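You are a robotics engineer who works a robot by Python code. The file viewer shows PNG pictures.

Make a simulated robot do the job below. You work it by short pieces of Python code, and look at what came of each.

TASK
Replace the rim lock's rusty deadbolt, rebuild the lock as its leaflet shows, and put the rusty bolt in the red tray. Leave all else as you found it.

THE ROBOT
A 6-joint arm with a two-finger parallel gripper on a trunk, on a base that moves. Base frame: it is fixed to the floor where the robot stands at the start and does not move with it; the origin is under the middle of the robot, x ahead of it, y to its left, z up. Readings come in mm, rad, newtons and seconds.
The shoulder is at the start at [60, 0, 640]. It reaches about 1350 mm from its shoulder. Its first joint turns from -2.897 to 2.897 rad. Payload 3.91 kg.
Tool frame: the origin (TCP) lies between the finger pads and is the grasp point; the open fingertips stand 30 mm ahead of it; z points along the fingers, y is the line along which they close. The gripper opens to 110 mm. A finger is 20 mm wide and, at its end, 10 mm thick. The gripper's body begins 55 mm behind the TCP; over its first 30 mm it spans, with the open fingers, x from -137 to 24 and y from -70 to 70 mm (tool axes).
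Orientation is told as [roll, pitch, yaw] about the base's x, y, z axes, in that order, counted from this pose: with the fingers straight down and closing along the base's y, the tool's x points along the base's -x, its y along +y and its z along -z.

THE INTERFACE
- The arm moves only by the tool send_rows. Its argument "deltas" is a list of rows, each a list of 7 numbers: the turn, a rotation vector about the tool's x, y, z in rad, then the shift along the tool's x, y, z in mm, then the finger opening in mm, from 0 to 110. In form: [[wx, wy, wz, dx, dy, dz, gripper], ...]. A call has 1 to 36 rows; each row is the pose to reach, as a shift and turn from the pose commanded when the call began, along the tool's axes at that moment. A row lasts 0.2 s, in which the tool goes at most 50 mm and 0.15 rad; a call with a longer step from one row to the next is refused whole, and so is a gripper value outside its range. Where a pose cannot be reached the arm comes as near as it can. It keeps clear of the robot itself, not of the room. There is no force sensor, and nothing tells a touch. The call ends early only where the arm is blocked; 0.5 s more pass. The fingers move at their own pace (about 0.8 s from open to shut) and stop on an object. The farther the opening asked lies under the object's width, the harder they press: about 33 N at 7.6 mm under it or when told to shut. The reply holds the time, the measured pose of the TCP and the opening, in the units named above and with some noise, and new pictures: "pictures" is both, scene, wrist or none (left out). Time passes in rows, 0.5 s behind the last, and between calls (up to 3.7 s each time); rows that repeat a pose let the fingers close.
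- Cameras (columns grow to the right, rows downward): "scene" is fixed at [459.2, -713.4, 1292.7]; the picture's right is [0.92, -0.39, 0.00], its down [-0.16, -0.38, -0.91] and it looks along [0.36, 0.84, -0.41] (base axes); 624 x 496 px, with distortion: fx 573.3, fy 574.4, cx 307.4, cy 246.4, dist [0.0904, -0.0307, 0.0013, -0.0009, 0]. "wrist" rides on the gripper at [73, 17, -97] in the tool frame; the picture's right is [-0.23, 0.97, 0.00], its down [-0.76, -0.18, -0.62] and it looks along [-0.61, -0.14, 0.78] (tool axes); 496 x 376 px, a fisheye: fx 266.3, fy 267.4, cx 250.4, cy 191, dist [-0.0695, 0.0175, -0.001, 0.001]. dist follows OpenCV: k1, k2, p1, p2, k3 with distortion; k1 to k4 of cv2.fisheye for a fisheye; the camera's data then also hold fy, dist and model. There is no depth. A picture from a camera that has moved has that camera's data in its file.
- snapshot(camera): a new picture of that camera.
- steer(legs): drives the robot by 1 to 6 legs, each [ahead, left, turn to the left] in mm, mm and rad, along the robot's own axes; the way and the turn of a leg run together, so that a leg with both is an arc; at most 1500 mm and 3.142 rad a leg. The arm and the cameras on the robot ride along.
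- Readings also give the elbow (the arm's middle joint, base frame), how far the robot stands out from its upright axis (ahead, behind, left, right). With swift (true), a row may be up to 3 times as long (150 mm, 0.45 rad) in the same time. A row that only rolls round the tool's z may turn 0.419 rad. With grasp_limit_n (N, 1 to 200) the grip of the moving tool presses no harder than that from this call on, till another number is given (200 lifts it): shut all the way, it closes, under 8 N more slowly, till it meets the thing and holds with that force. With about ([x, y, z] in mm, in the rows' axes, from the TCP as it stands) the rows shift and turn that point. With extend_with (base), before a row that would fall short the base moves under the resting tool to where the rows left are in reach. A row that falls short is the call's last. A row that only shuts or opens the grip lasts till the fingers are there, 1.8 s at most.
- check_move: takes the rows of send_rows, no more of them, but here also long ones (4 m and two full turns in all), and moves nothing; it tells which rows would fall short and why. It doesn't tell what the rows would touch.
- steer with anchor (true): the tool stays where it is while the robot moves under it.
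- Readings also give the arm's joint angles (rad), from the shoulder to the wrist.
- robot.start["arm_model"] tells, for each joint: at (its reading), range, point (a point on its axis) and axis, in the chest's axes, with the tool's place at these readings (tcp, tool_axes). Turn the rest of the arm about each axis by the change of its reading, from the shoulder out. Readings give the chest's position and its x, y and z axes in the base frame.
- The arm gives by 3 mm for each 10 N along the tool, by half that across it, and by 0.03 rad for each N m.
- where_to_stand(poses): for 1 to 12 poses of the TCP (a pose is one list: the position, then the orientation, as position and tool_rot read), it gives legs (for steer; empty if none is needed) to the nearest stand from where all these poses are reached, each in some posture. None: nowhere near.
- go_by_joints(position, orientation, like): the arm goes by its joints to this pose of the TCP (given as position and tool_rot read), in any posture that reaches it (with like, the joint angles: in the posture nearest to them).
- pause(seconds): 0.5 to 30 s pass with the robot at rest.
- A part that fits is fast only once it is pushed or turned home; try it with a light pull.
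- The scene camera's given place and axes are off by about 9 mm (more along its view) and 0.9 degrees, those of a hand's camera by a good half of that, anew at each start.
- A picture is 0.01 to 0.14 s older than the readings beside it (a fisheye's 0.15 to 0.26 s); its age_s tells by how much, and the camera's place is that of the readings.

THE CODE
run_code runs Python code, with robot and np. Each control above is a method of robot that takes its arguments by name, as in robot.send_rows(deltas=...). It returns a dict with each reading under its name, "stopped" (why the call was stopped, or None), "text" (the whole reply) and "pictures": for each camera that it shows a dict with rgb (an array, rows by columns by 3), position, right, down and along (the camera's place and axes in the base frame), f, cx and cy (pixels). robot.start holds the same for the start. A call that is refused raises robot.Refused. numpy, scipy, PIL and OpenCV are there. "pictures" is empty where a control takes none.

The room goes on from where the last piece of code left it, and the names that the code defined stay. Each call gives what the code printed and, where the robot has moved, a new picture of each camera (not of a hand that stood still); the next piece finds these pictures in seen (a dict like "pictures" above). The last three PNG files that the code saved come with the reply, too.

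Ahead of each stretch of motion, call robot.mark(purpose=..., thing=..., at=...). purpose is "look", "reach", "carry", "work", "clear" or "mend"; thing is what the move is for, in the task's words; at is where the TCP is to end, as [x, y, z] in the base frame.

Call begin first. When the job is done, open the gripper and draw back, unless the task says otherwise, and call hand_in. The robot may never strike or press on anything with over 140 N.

Request:
begin()

```text
The code runs in /workdir/runs/start0.
t: 0.0
position: [541.9, 243.0, 991.2]
tool_rot: [0.0, 0.0, 0.0]
gripper_width: 109.8
joint angles: [-0.468, -0.096, 0.0, 1.819, 0.0, 1.419, 0.468]
elbow: [51.8, -3.9, 1234.1]
robot x, y, heading: [-4.0, -0.0, -0.002]
stands out: [681.0, 305.0, 313.0, 305.0]
chest position: [61.5, 1.7, 640.3]
chest axes: [[1.0, 0.0, -0.0024], [0.0, 1.0, -0.0007], [0.0024, 0.0007, 1.0]]
at 0 s; pictures: scene, wrist
```

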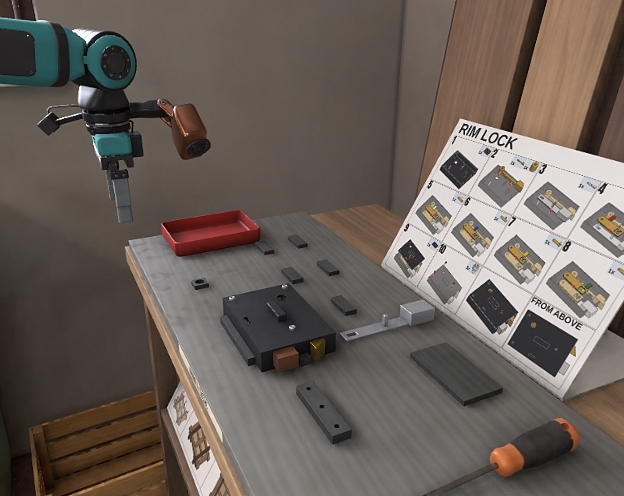

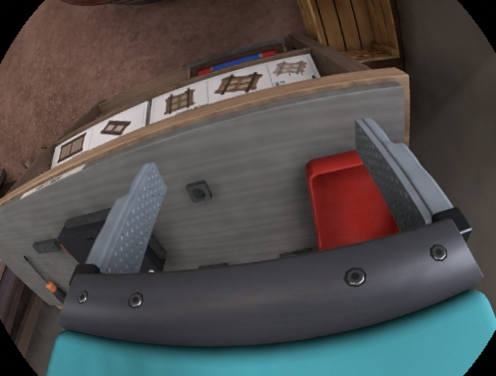

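```python
import cv2, json
from PIL import Image
print({k:(v if k!='pictures' else None) for k,v in robot.start.items()})
for k,p in robot.start['pictures'].items():
    print(k,{a:b for a,b in p.items() if a!='rgb'})
def crop(im,box,s,name):
    x0,y0,x1,y1=box
    c=im[y0:y1,x0:x1]
    c=cv2.resize(c,None,fx=s,fy=s,interpolation=cv2.INTER_CUBIC)
    Image.fromarray(c).save(name)
im=robot.start['pictures']['scene']['rgb']
crop(im,(370,110,624,410),4,'a.png')
crop(im,(150,190,510,460),3.5,'b.png')
```

```text
{'stopped': None, 'text': 't: 0.0\nposition: [541.9, 243.0, 991.2]\ntool_rot: [0.0, 0.0, 0.0]\ngripper_width: 109.8\njoint angles: [-0.468, -0.096, 0.0, 1.819, 0.0, 1.419, 0.468]\nelbow: [51.8, -3.9, 1234.1]\nrobot x, y, heading: [-4.0, -0.0, -0.002]\nstands out: [681.0, 305.0, 313.0, 305.0]\nchest position: [61.5, 1.7, 640.3]\nchest axes: [[1.0, 0.0, -0.0024], [0.0, 1.0, -0.0007], [0.0024, 0.0007, 1.0]]', 't': 0.0, 'position': [541.9, 243.0, 991.2], 'tool_rot': [0.0, 0.0, 0.0], 'gripper_width': 109.8, 'joint angles': [-0.468, -0.096, 0.0, 1.819, 0.0, 1.419, 0.468], 'elbow': [51.8, -3.9, 1234.1], 'robot x, y, heading': [-4.0, -0.0, -0.002], 'stands out': [681.0, 305.0, 313.0, 305.0], 'chest position': [61.5, 1.7, 640.3], 'chest axes': [[1.0, 0.0, -0.0024], [0.0, 1.0, -0.0007], [0.0024, 0.0007, 1.0]], 'pictures': None, 'arm_model': {'at': [-0.46775, -0.09634, 0.0, 1.81776, -0.00052, 1.4186, 0.46792], 'range': [[-2.86234, 2.86234], [-1.46608, 2.05949], [0.0, 0.0], [0.03491, 2.56563], [-2.86234, 2.86234], [-2.00713, 2.00713], [-3.00197, 3.00197]], 'point': [[-1.2, -0.4, -149.3], [-1.5, -0.5, 0.7], [-17.2, -8.3, 177.6], [-12.8, -5.9, 595.1], [147.9, 75.3, 615.0], [476.4, 241.2, 560.1], [476.7, 241.3, 490.1]], 'axis': [[0.0024, 0.0007, -1.0], [-0.4509, 0.8926, -0.0004],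 [0.0, 0.0, 0.0], [-0.4509, 0.8926, -0.0004], [0.8828, 0.4459, -0.1476], [-0.451, 0.8925, -0.0009], [0.004, 0.001, -1.0]], 'slides': [False, False, False, False, False, False, False], 'tcp': [477.2, 241.4, 355.1], 'tool_axes': [[-1.0, 0.0002, -0.004], [0.0002, 1.0, 0.001], [0.004, 0.001, -1.0]]}}
scene {'position': array([ 459.2, -713.4, 1292.7]), 'right': array([ 0.9197, -0.3926,  0.    ]), 'down': array([-0.1629, -0.3815, -0.9099]), 'along': array([ 0.3573,  0.8368, -0.4148]), 'f': 573.3, 'cx': 307.4, 'cy': 246.4, 'fy': 574.4, 'dist': array([ 0.0904, -0.0307,  0.0013, -0.0009,  0.    ]), 'model': 'radial', 'age_s': 0.035}
wrist {'position': array([ 469. ,  258.8, 1089.2]), 'right': array([ 2.285e-01,  9.735e-01, -3.000e-04]), 'down': array([ 0.762 , -0.1786,  0.6225]), 'along': array([ 0.606 , -0.1426, -0.7826]), 'f': 266.3, 'cx': 250.4, 'cy': 191.0, 'fy': 267.4, 'dist': array([-0.0695,  0.0175, -0.001 ,  0.001 ]), 'model': 'fisheye', 'age_s': 0.232}
at 0 s; pictures: a.png, b.png
```

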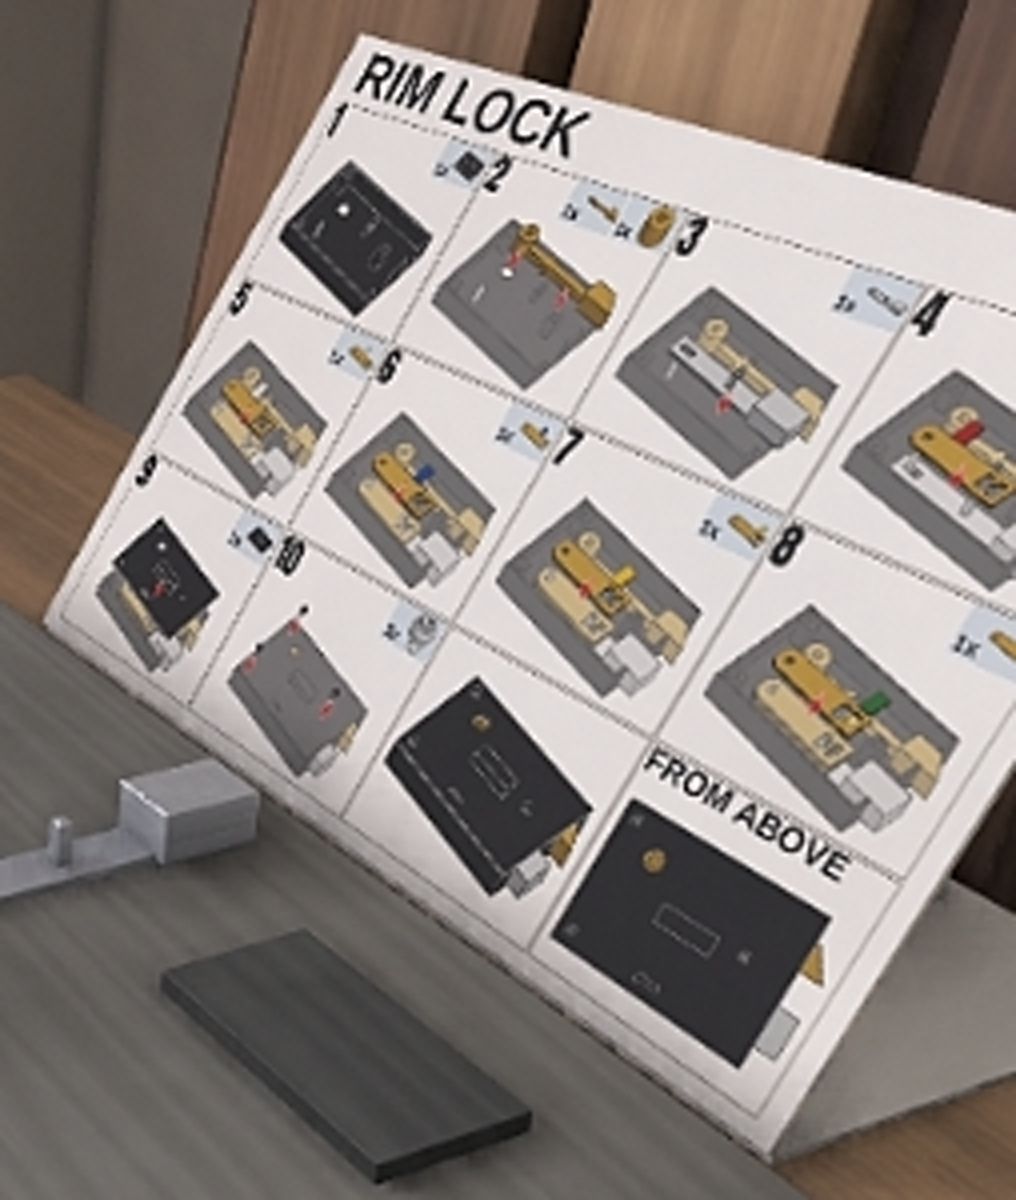

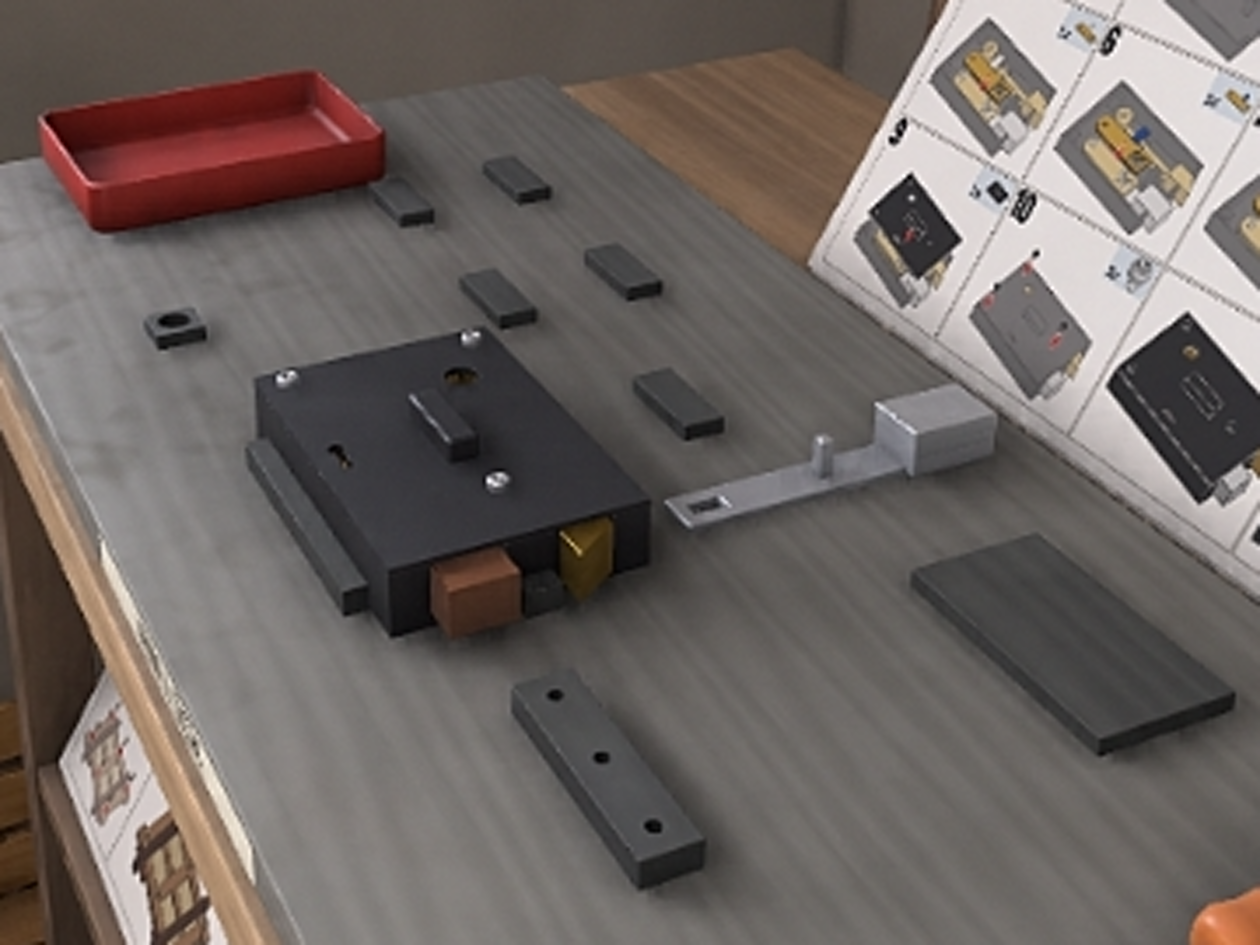

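```python
def avg(cam,n=8):
    ps=[robot.snapshot(camera=cam)['pictures'][cam] for i in range(n)]
    p=dict(ps[-1]); p['rgb']=np.mean([q['rgb'].astype(np.float32) for q in ps],0).round().astype(np.uint8)
    p['f32']=np.mean([q['rgb'].astype(np.float32) for q in ps],0)
    for k in ['position','right','down','along']:
        p[k]=np.mean([q[k] for q in ps],0)
    return p
r=robot.snapshot(camera='scene'); print(r.keys(), r['text'])
S0=avg('scene',12); W0=avg('wrist',8)
crop(S0['rgb'],(200,270,360,400),7,'a.png')
crop(W0['rgb'],(0,0,496,376),2.5,'b.png')
crop(S0['rgb'],(400,380,624,496),5,'c.png')
```

```text
dict_keys(['stopped', 'text', 'taken', 'pictures']) taken
at 0 s; pictures: a.png, b.png, c.png
```

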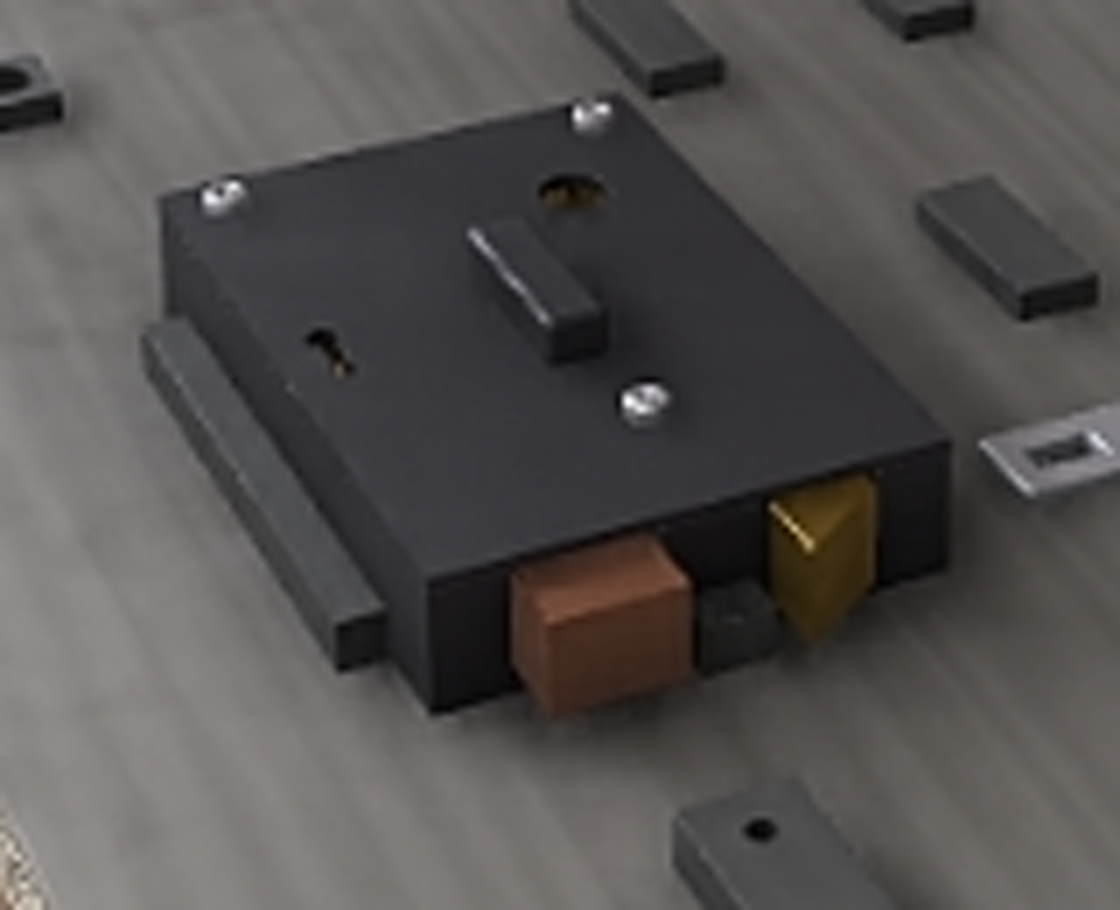

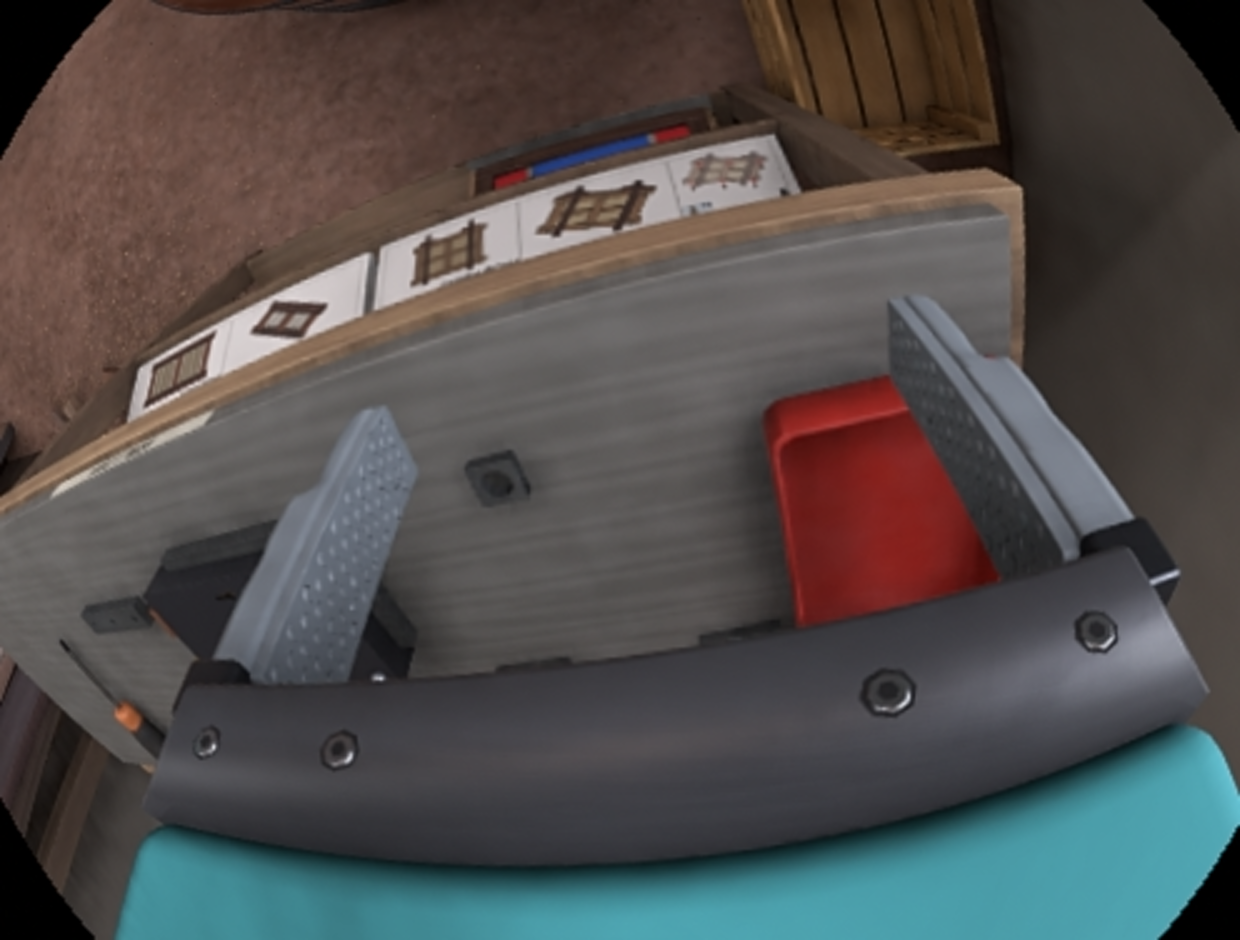

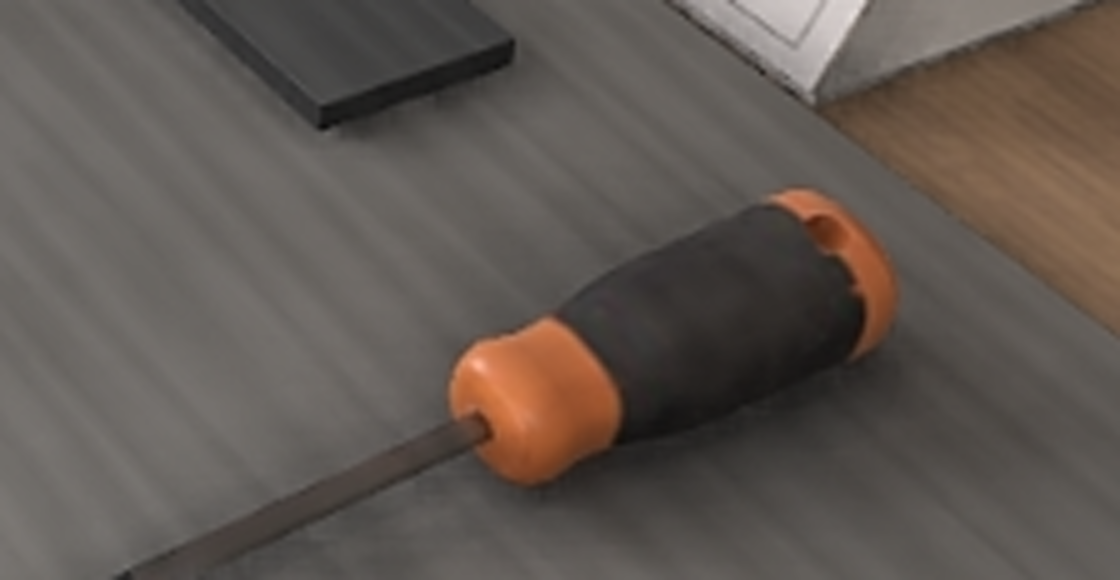

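```python
from scipy.spatial.transform import Rotation as Rot
from scipy.optimize import least_squares
def camR(p): return np.stack([p['right'],p['down'],p['along']],1)
def Kmat(p): return np.array([[p['f'],0,p['cx']],[0,p['fy'],p['cy']],[0,0,1.]])
def rays(p,uv):
    uv=np.array(uv,float).reshape(-1,1,2)
    if p['model']=='fisheye': n=cv2.fisheye.undistortPoints(uv,Kmat(p),np.array(p['dist'],float))
    else: n=cv2.undistortPoints(uv,Kmat(p),np.array(p['dist'],float))
    n=n.reshape(-1,2); d=np.c_[n,np.ones(len(n))]@camR(p).T
    return d/np.linalg.norm(d,axis=1,keepdims=True)
def proj(p,X):
    X=np.array(X,float).reshape(-1,3); c=(X-p['position'])@np.linalg.inv(camR(p)).T
    if p['model']=='fisheye':
        r=np.hypot(c[:,0],c[:,1]); th=np.arctan2(r,c[:,2]); k=p['dist']
        td=th*(1+k[0]*th**2+k[1]*th**4+k[2]*th**6+k[3]*th**8); s=td/np.maximum(r,1e-9)
        return np.c_[p['f']*c[:,0]*s+p['cx'],p['fy']*c[:,1]*s+p['cy']]
    x=c[:,0]/c[:,2]; y=c[:,1]/c[:,2]; k1,k2,p1,p2,k3=p['dist']; r2=x*x+y*y; f=1+k1*r2+k2*r2*r2+k3*r2**3
    return np.c_[p['f']*(x*f+2*p1*x*y+p2*(r2+2*x*x))+p['cx'],p['fy']*(y*f+p1*(r2+2*y*y)+2*p2*x*y)+p['cy']]
def onz(p,uv,z):
    d=rays(p,uv); t=(z-p['position'][2])/d[:,2]; return p['position']+d*t[:,None]
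def tri(obs):
    A=np.zeros((3,3)); b=np.zeros(3)
    for p,uv in obs:
        d=rays(p,uv)[0]; M=np.eye(3)-np.outer(d,d); A+=M; b+=M@p['position']
    X=np.linalg.solve(A,b)
    return X,[np.round(proj(p,X)[0]-uv,1) for p,uv in obs]
np.set_printoptions(precision=2,suppress=True,linewidth=160)
print(tri([(S0,(199.5,281.3)),(W0,(199,193))]))
print(tri([(S0,(231,297.5)),(W0,(151,271))]))
print(tri([(S0,(126,247)),(W0,(407,75))]))
print(tri([(S0,(496,465)),(W0,(48,282))]))
```

```text
(array([638.15, 152.76, 840.26]), [array([ 4.4, -4.1]), array([-2.6, -8. ])])
(array([683.89,  58.39, 878.22]), [array([ 14.7, -21.5]), array([-10.4, -28.5])])
(array([550.07, 435.13, 798.61]), [array([ 4.1, -2.2]), array([-1.9, -7. ])])
(array([ 820.39, -372.13,  847.28]), [array([ 4.6, -7. ]), array([-0.9, -3.1])])
at 0 s; pictures: none, as the robot has not moved
```

```python
Z=832
pts={'lock bottom near':(261.5,371.5,0),'lock top near':(261,352.5,28),'lock top right':(335,332.5,28),'lock top far':(289,283,28),'lock top left':(223,298,28),
's1':(231.5,298,30),'s2':(284.5,286.3,30),'s3':(292,327,30),'h1':(308.5,388.5,12),'h2':(321.5,406.3,12),'h3':(336.6,426,12),
'sd collar':(496,465,16),'sd end':(572,433,16),'sd shaft':(424,495,16),'plate a':(410.5,355,6),'plate b':(446,342.5,6),'plate c':(502.5,388.5,6),'plate d':(464,401.5,6),
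'bolt tail':(344,337,3),'bolt head':(417,305,20),'leaf bl':(381,266,0),'leaf br':(563,400,0),'tray':(210,228,25),'pad1':(344,303,5),'pad2':(292,274,5),'pad3':(328,266,5),'pad4':(265,247,5),'pad5':(298,240,5),'ring':(199.5,281.3,6)}
for k,v in pts.items(): print(k,onz(S0,v[:2],Z+v[2])[0])
print(tri([(S0,(199.5,281.3)),(W0,(199,193))]))
def ortho(p,x0,x1,y0,y1,z,s,name=None):
    # top view: up = +x, left = +y
    xs=np.arange(x1,x0,-1/s); ys=np.arange(y1,y0,-1/s)
    XX,YY=np.meshgrid(xs,ys,indexing='ij'); uv=proj(p,np.c_[XX.ravel(),YY.ravel(),np.full(XX.size,z)]).reshape(XX.shape+(2,)).astype(np.float32)
    o=cv2.remap(p['rgb'],uv[...,0],uv[...,1],cv2.INTER_CUBIC)
    if name: Image.fromarray(o).save(name)
    return o
o=ortho(S0,500,1150,-500,550,Z,1.2,'a.png')
# leaflet rectified
src=np.float32([[460,118.5],[381.3,266],[563,400]])
```

```text
lock bottom near [ 646.57 -121.99  832.  ]
lock top near [ 647.45 -120.03  860.  ]
lock top right [ 755.46 -115.66  860.  ]
lock top far [749.75  41.83 860.  ]
lock top left [640.36  36.69 860.  ]
s1 [651.26  28.14 862.  ]
s2 [737.92  30.94 862.  ]
s3 [705.36 -82.71 862.  ]
h1 [ 683.42 -191.79  844.  ]
h2 [ 684.73 -227.2   844.  ]
h3 [ 686.81 -263.25  844.  ]
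sd collar [ 809.18 -378.32  848.  ]
sd end [ 914.84 -372.39  848.  ]
sd shaft [ 721.2  -382.23  848.  ]
plate a [ 840.49 -173.9   838.  ]
plate b [ 902.03 -167.53  838.  ]
plate c [ 906.59 -276.07  838.  ]
plate d [ 848.07 -278.14  838.  ]
bolt tail [779.38 -96.59 835.  ]
bolt head [907.47 -84.94 852.  ]
leaf bl [944.59  85.96 832.  ]
leaf br [ 964.83 -314.24  832.  ]
tray [692.73 320.77 857.  ]
pad1 [820.56 -13.81 837.  ]
pad2 [782.   110.56 837.  ]
pad3 [852.5  114.19 837.  ]
pad4 [776.15 235.19 837.  ]
pad5 [846.63 240.98 837.  ]
ring [628.63 145.36 838.  ]
(array([638.15, 152.76, 840.26]), [array([ 4.4, -4.1]), array([-2.6, -8. ])])
at 0 s; pictures: a.png
```

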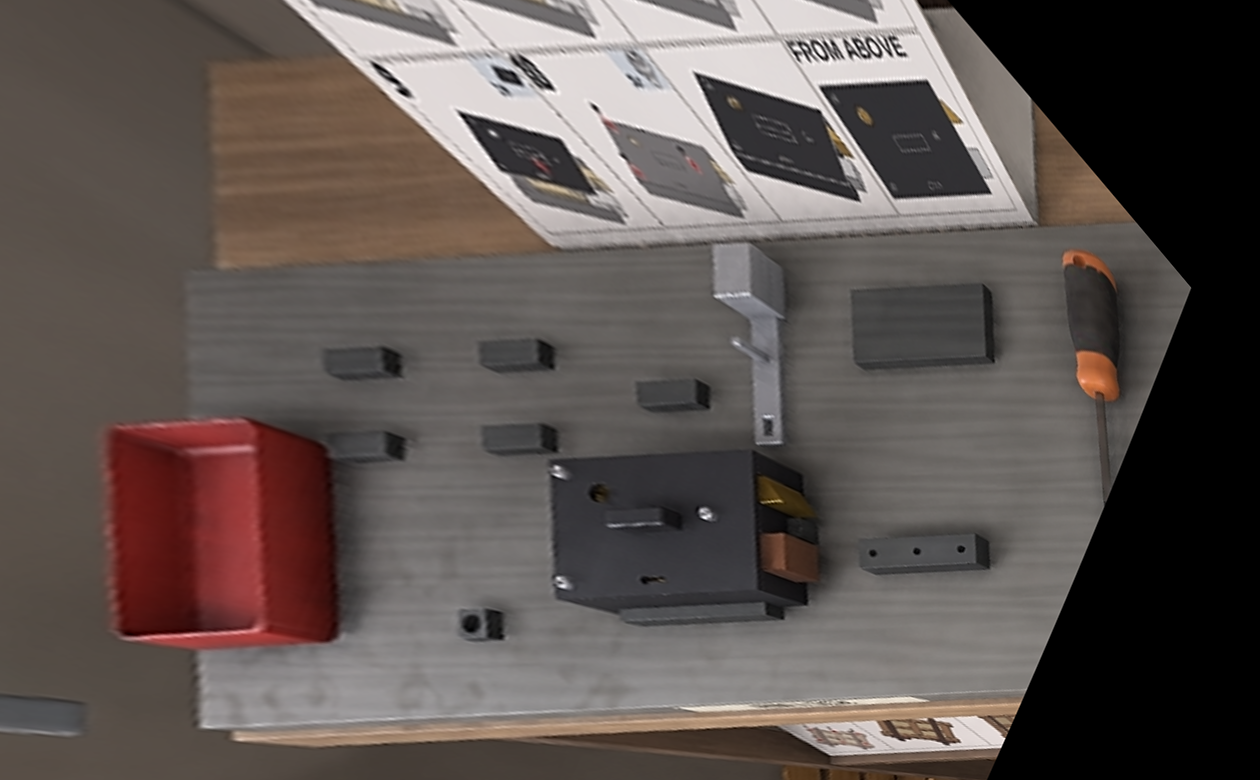

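```python
S0=avg('scene',24)
und=cv2.undistortPoints
def rect(p,src,dst,size,name):
    n=cv2.undistortPoints(np.float64(src).reshape(-1,1,2),Kmat(p),p['dist']).reshape(-1,2)
    H,_=cv2.findHomography(np.float64(dst),n)
    U,V=np.meshgrid(np.arange(size[0]),np.arange(size[1])); q=np.stack([U,V,np.ones_like(U)],-1).reshape(-1,3)@H.T
    q/=q[:,2:]; uv=proj(p,p['position']+100*q@camR(p).T).reshape(size[1],size[0],2).astype(np.float32)
    o=cv2.remap(p['rgb'],uv[...,0],uv[...,1],cv2.INTER_LANCZOS4); Image.fromarray(o).save(name); return o
f=lambda x,y:(370+x/4,110+y/4)
o=rect(S0,[f(347,103),f(920,288),f(530,952),f(60,618)],[(20,20),(1160,20),(1160,1000),(20,1000)],(1560,1040),'a.png')
o=ortho(S0,520,580,-300,0,Z,5,'b.png')
```

```text
at 0 s; pictures: a.png, b.png
```

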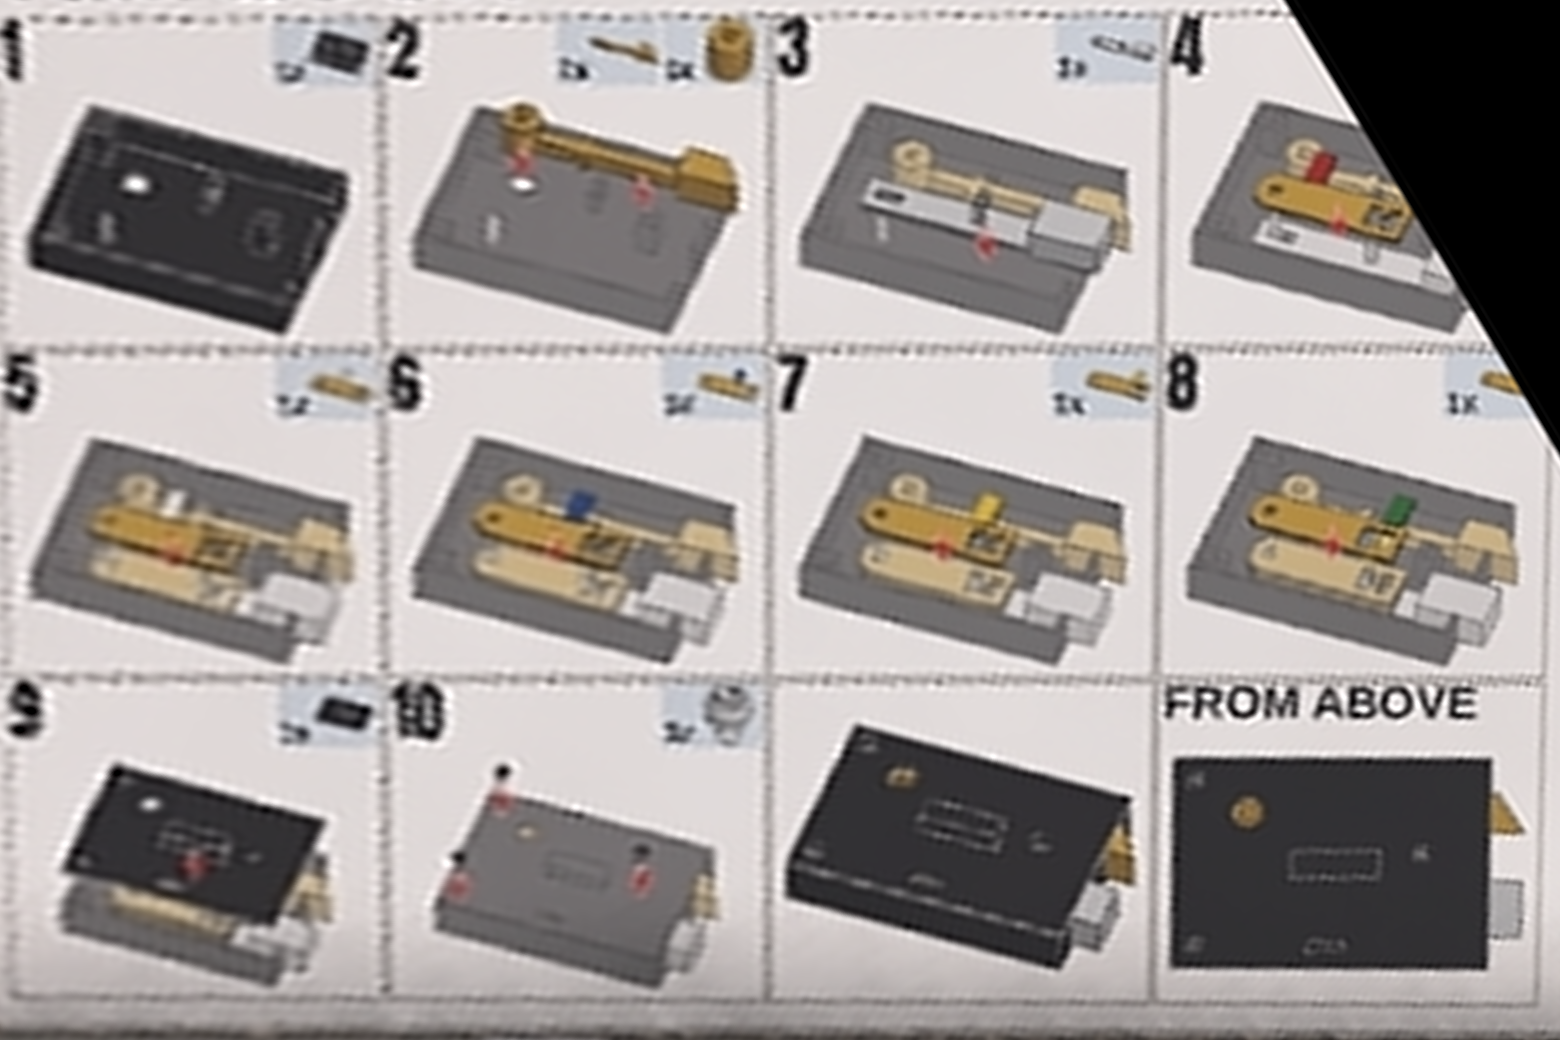

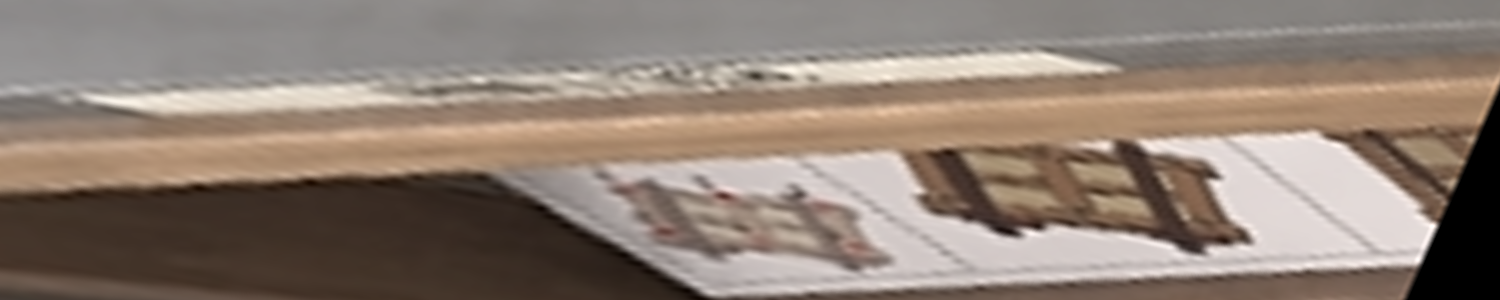

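```python
R0=np.diag([-1.,1,-1])
def Rof(rpy): return Rot.from_euler('xyz',rpy).as_matrix()@R0
def rpyof(R): return Rot.from_matrix(R@R0).as_euler('xyz')
def Ryaw(d): return Rof([0,0,np.radians(d)])
class St: pass
C=St(); C.p=np.array(robot.start['position'],float); C.R=Rof(robot.start['tool_rot']); C.g=110.; C.last=robot.start
LOG=[]
def rows_of(poses):
    rows=[]
    for p,R,g in poses:
        rows.append([*Rot.from_matrix(C.R.T@R).as_rotvec(),*(C.R.T@(np.array(p)-C.p)),float(np.clip(g,0,110))])
    return [[float(x) for x in r] for r in rows]
def send(poses,verbose=True,**kw):
    for i in range(0,len(poses),36):
        ch=poses[i:i+36]
        r=robot.send_rows(deltas=rows_of(ch),**kw)
        C.last=r
        C.p=np.array(ch[-1][0],float); C.R=ch[-1][1]; C.g=ch[-1][2]
        LOG.append((C.p.copy(),C.R.copy(),C.g,r['position'],r['tool_rot'],r['joint angles'],r['gripper_width']))
        if r['stopped']:
            print('STOPPED',r['stopped']); print(r['text']); break
    if verbose: status()
    return r
def status():
    r=C.last; e=Rot.from_matrix(Rof(r['tool_rot'])@C.R.T).as_rotvec()
    print('t',r['t'],'cmd',C.p,'err',np.array(r['position'])-C.p,'rerr(mrad)',np.round(e*1000,1),'w',r['gripper_width'],'q',r['joint angles'])
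def seg(p0,R0_,g0,p1,R1,g1,v=40,w=0.13,ease=True,n=None):
    p0=np.array(p0,float); p1=np.array(p1,float); rv=Rot.from_matrix(R1@R0_.T).as_rotvec()
    k=1.5 if ease else 1
    if n is None: n=max(1,int(np.ceil(k*max(np.linalg.norm(p1-p0)/v,np.linalg.norm(rv)/w))))
    out=[]
    for i in range(1,n+1):
        s=i/n
        if ease: s=s*s*(3-2*s)
        out.append((p0+s*(p1-p0),Rot.from_rotvec(s*rv).as_matrix()@R0_,g0+(g1-g0)*s))
    return out
def go(p=None,R=None,g=None,v=40,w=0.13,ease=True,n=None,**kw):
    p=C.p if p is None else p; R=C.R if R is None else R; g=C.g if g is None else g
    return send(seg(C.p,C.R,C.g,p,R,g,v,w,ease,n),**kw)
V={}
def shot(name,n=6,scene=True):
    w=avg('wrist',n); w['cmd']=(C.p.copy(),C.R.copy()); w['read']=(np.array(C.last['position']),Rof(C.last['tool_rot'])); w['gw']=C.last['gripper_width']; w['q']=C.last['joint angles']
    if scene: w['S']=avg('scene',n)
    V[name]=w; return w
W0['cmd']=(C.p.copy(),C.R.copy()); W0['read']=W0['cmd']; W0['gw']=109.8; W0['S']=S0; V['w0']=W0
robot.mark(purpose='reach',thing='screwdriver',at=[865,-375,848])
go([672,-10,965],Ryaw(1),100)
w=shot('w1'); crop(w['rgb'],(0,0,496,376),2.5,'a.png')
```

```text
t 3.6 cmd [672. -10. 965.] err [-0.3 -0.4  0.2] rerr(mrad) [2.  2.  0.5] w 99.8 q [0.017, 0.028, 0.0, 1.735, 0.002, 1.377, -0.035]
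at 4 s; pictures: scene, wrist, a.png
```

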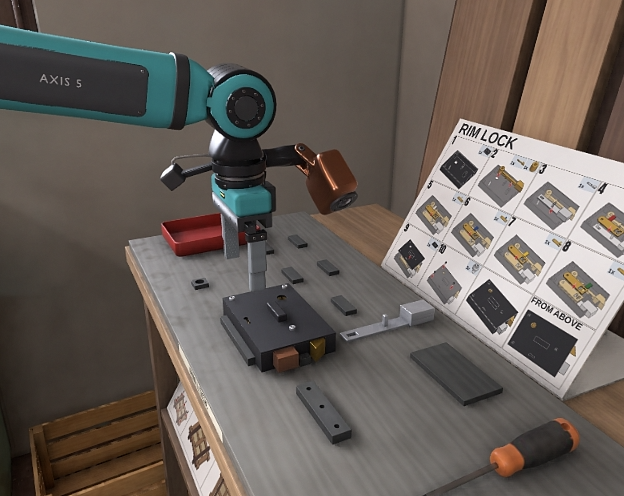

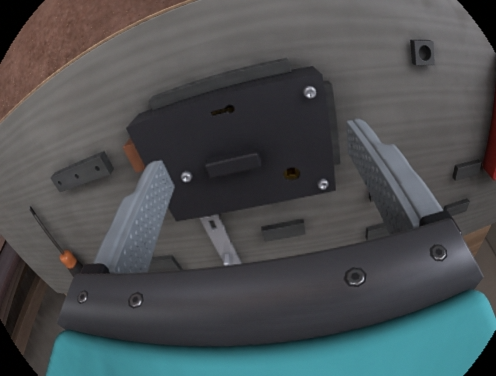

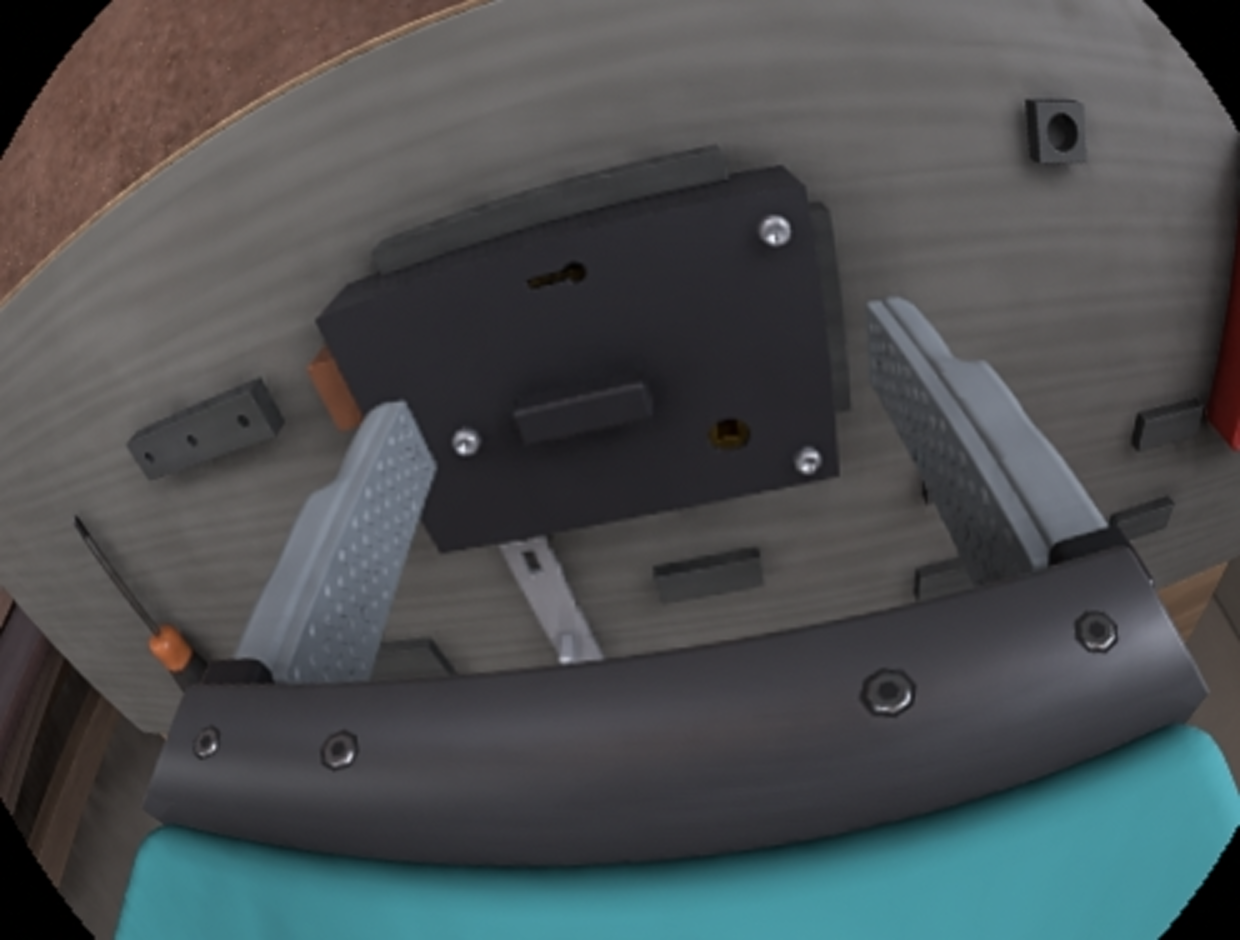

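```python
go([755,-175,950],Ryaw(2),80)
w=shot('w2'); crop(w['rgb'],(0,0,496,376),2.5,'a.png')
crop(V['w1']['rgb'],(170,70,350,210),7,'b.png')
```

```text
t 6.2 cmd [ 755. -175.  950.] err [ 1.5 -1.   1.1] rerr(mrad) [3.9 4.1 2.1] w 81.1 q [0.25, 0.206, 0.0, 1.543, 0.002, 1.393, -0.286]
at 6 s; pictures: scene, wrist, a.png, b.png
```

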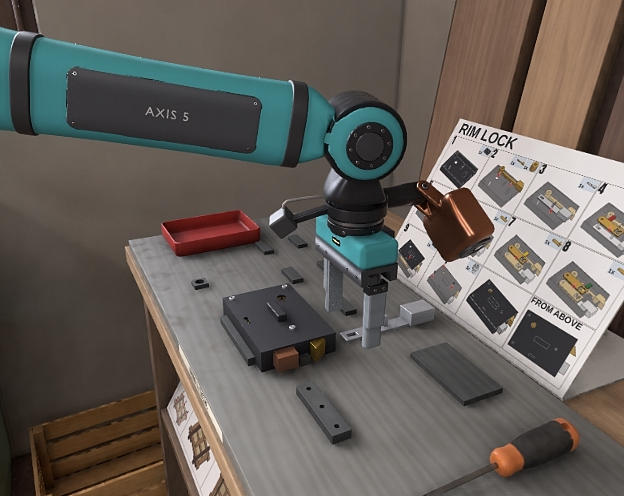

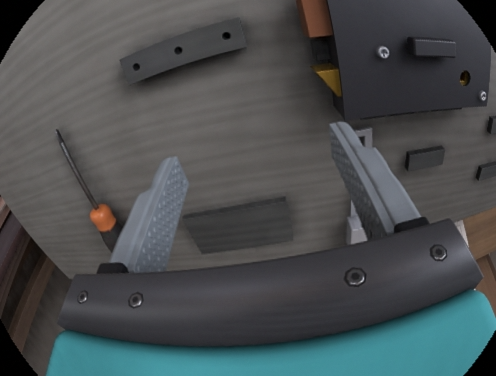

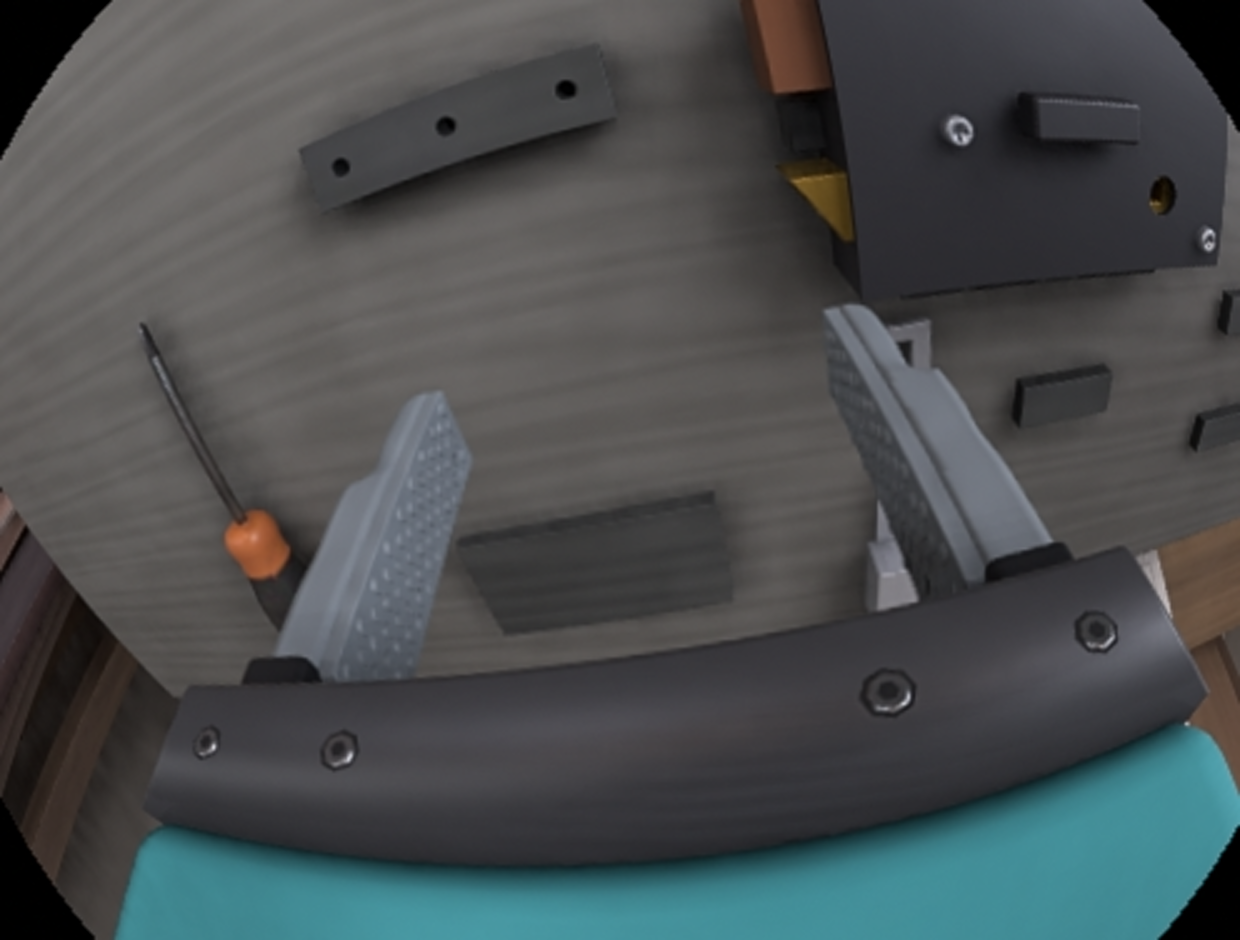

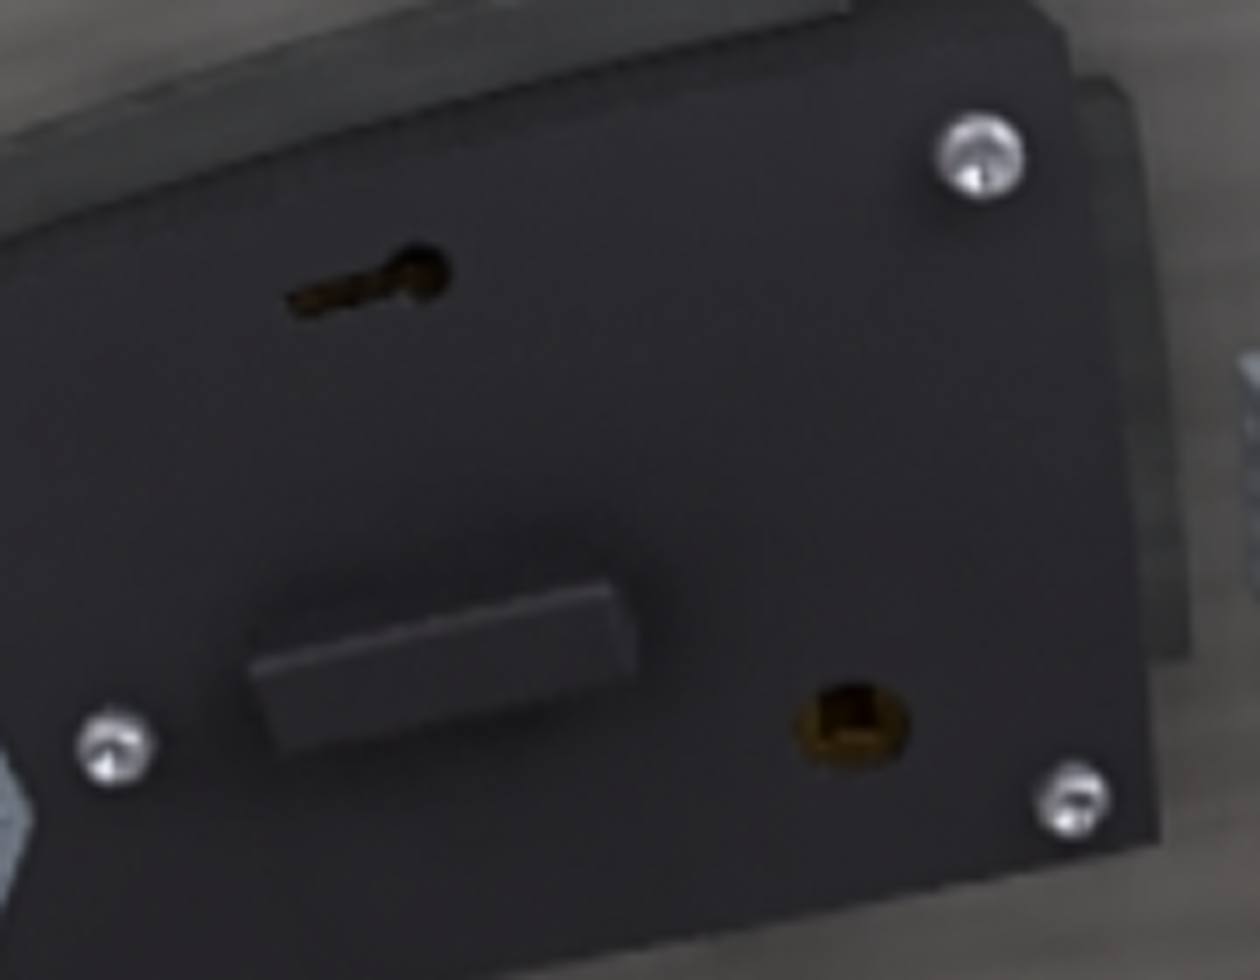

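```python
def px(X,Y,s=2.5,x0=0,y0=0): return ((X+.5)/s-.5+x0,(Y+.5)/s-.5+y0)
w1,w2=V['w1'],V['w2']
for nm,a,b in [('h1',(243,421),(566,89)),('h2',(192,440),(446,125)),('h3',(149,456),(340,166)),('s3',(465,441),(958,130)),('s2',(808,460),(1208,239)),('tip',(77,517),(142,323)),('collar',(158,630),(243,519)),('corner',(441,552),(862,299))]:
    print(nm,tri([(w1,px(*a)),(w2,px(*b))]))
print(tri([(w1,px(1062,132)),(W0,px(497,484))]))
for w in (W0,w1,w2):
    p,R=w['cmd']; print(R.T@(w['position']-p), (R.T@camR(w)).T.ravel())
    p,R=w['read']; print('  ',R.T@(w['position']-p), np.round((R.T@camR(w)).T.ravel(),4).tolist())
a=[robot.snapshot(camera='wrist')['pictures']['wrist']['position'] for i in range(4)]; print(a)
```

```text
h1 (array([ 692.27, -181.76,  858.64]), [array([-0.7, -0.7]), array([1. , 1.1])])
h2 (array([ 693.68, -217.58,  858.52]), [array([-0.7, -0.6]), array([1., 1.])])
h3 (array([ 694.94, -253.85,  858.  ]), [array([-0.6, -0.4]), array([0.9, 0.8])])
s3 (array([712.45, -77.19, 879.65]), [array([-0.5, -0.7]), array([0.6, 0.9])])
s2 (array([744.92,  37.97, 880.64]), [array([-0.2, -0.4]), array([0.2, 0.4])])
tip (array([ 719.88, -366.5 ,  852.49]), [array([-1. , -0.5]), array([1.5, 0.8])])
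collar (array([ 821.68, -369.06,  854.24]), [array([-0.2, -0.2]), array([0.3, 0.3])])
corner (array([ 763.89, -108.74,  876.22]), [array([-0.5, -0.8]), array([0.6, 1.1])])
(array([639.83, 156.49, 853.63]), [array([0.6, 1. ]), array([-0.5, -0.7])])
[ 72.9  15.8 -98. ] [-0.23  0.97  0.   -0.76 -0.18 -0.62 -0.61 -0.14  0.78]
   [ 72.9  15.8 -98. ] [-0.2285, 0.9735, 0.0003, -0.762, -0.1786, -0.6225, -0.606, -0.1426, 0.7826]
[ 73.04  15.58 -97.2 ] [-0.23  0.97 -0.   -0.76 -0.18 -0.62 -0.61 -0.14  0.78]
   [ 72.92  16.21 -96.82] [-0.2268, 0.9739, 0.0012, -0.7607, -0.1764, -0.6247, -0.6082, -0.1426, 0.7809]
[ 73.46  13.97 -98.5 ] [-0.23  0.97 -0.   -0.76 -0.18 -0.62 -0.6  -0.14  0.78]
   [ 75.28  15.57 -97.04] [-0.2277, 0.9737, 0.0007, -0.7611, -0.1775, -0.6239, -0.6074, -0.1427, 0.7816]
[array([ 681.1, -163.6, 1048.5]), array([ 681.1, -163.6, 1048.5]), array([ 681.1, -163.6, 1048.5]), array([ 681.1, -163.6, 1048.5])]
at 6 s; pictures: none, as the robot has not moved
```

```python
go([850,-367,925],Ryaw(1),62)
w=shot('w3'); crop(w['rgb'],(0,0,496,376),2.5,'a.png')
```

```text
t 8.4 cmd [ 850. -367.  925.] err [-2.7  0.   1. ] rerr(mrad) [ 1.1 -3.  -0.5] w 62.4 q [0.438, 0.476, 0.0, 1.194, 0.002, 1.464, -0.456]
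at 8 s; pictures: scene, wrist, a.png
```

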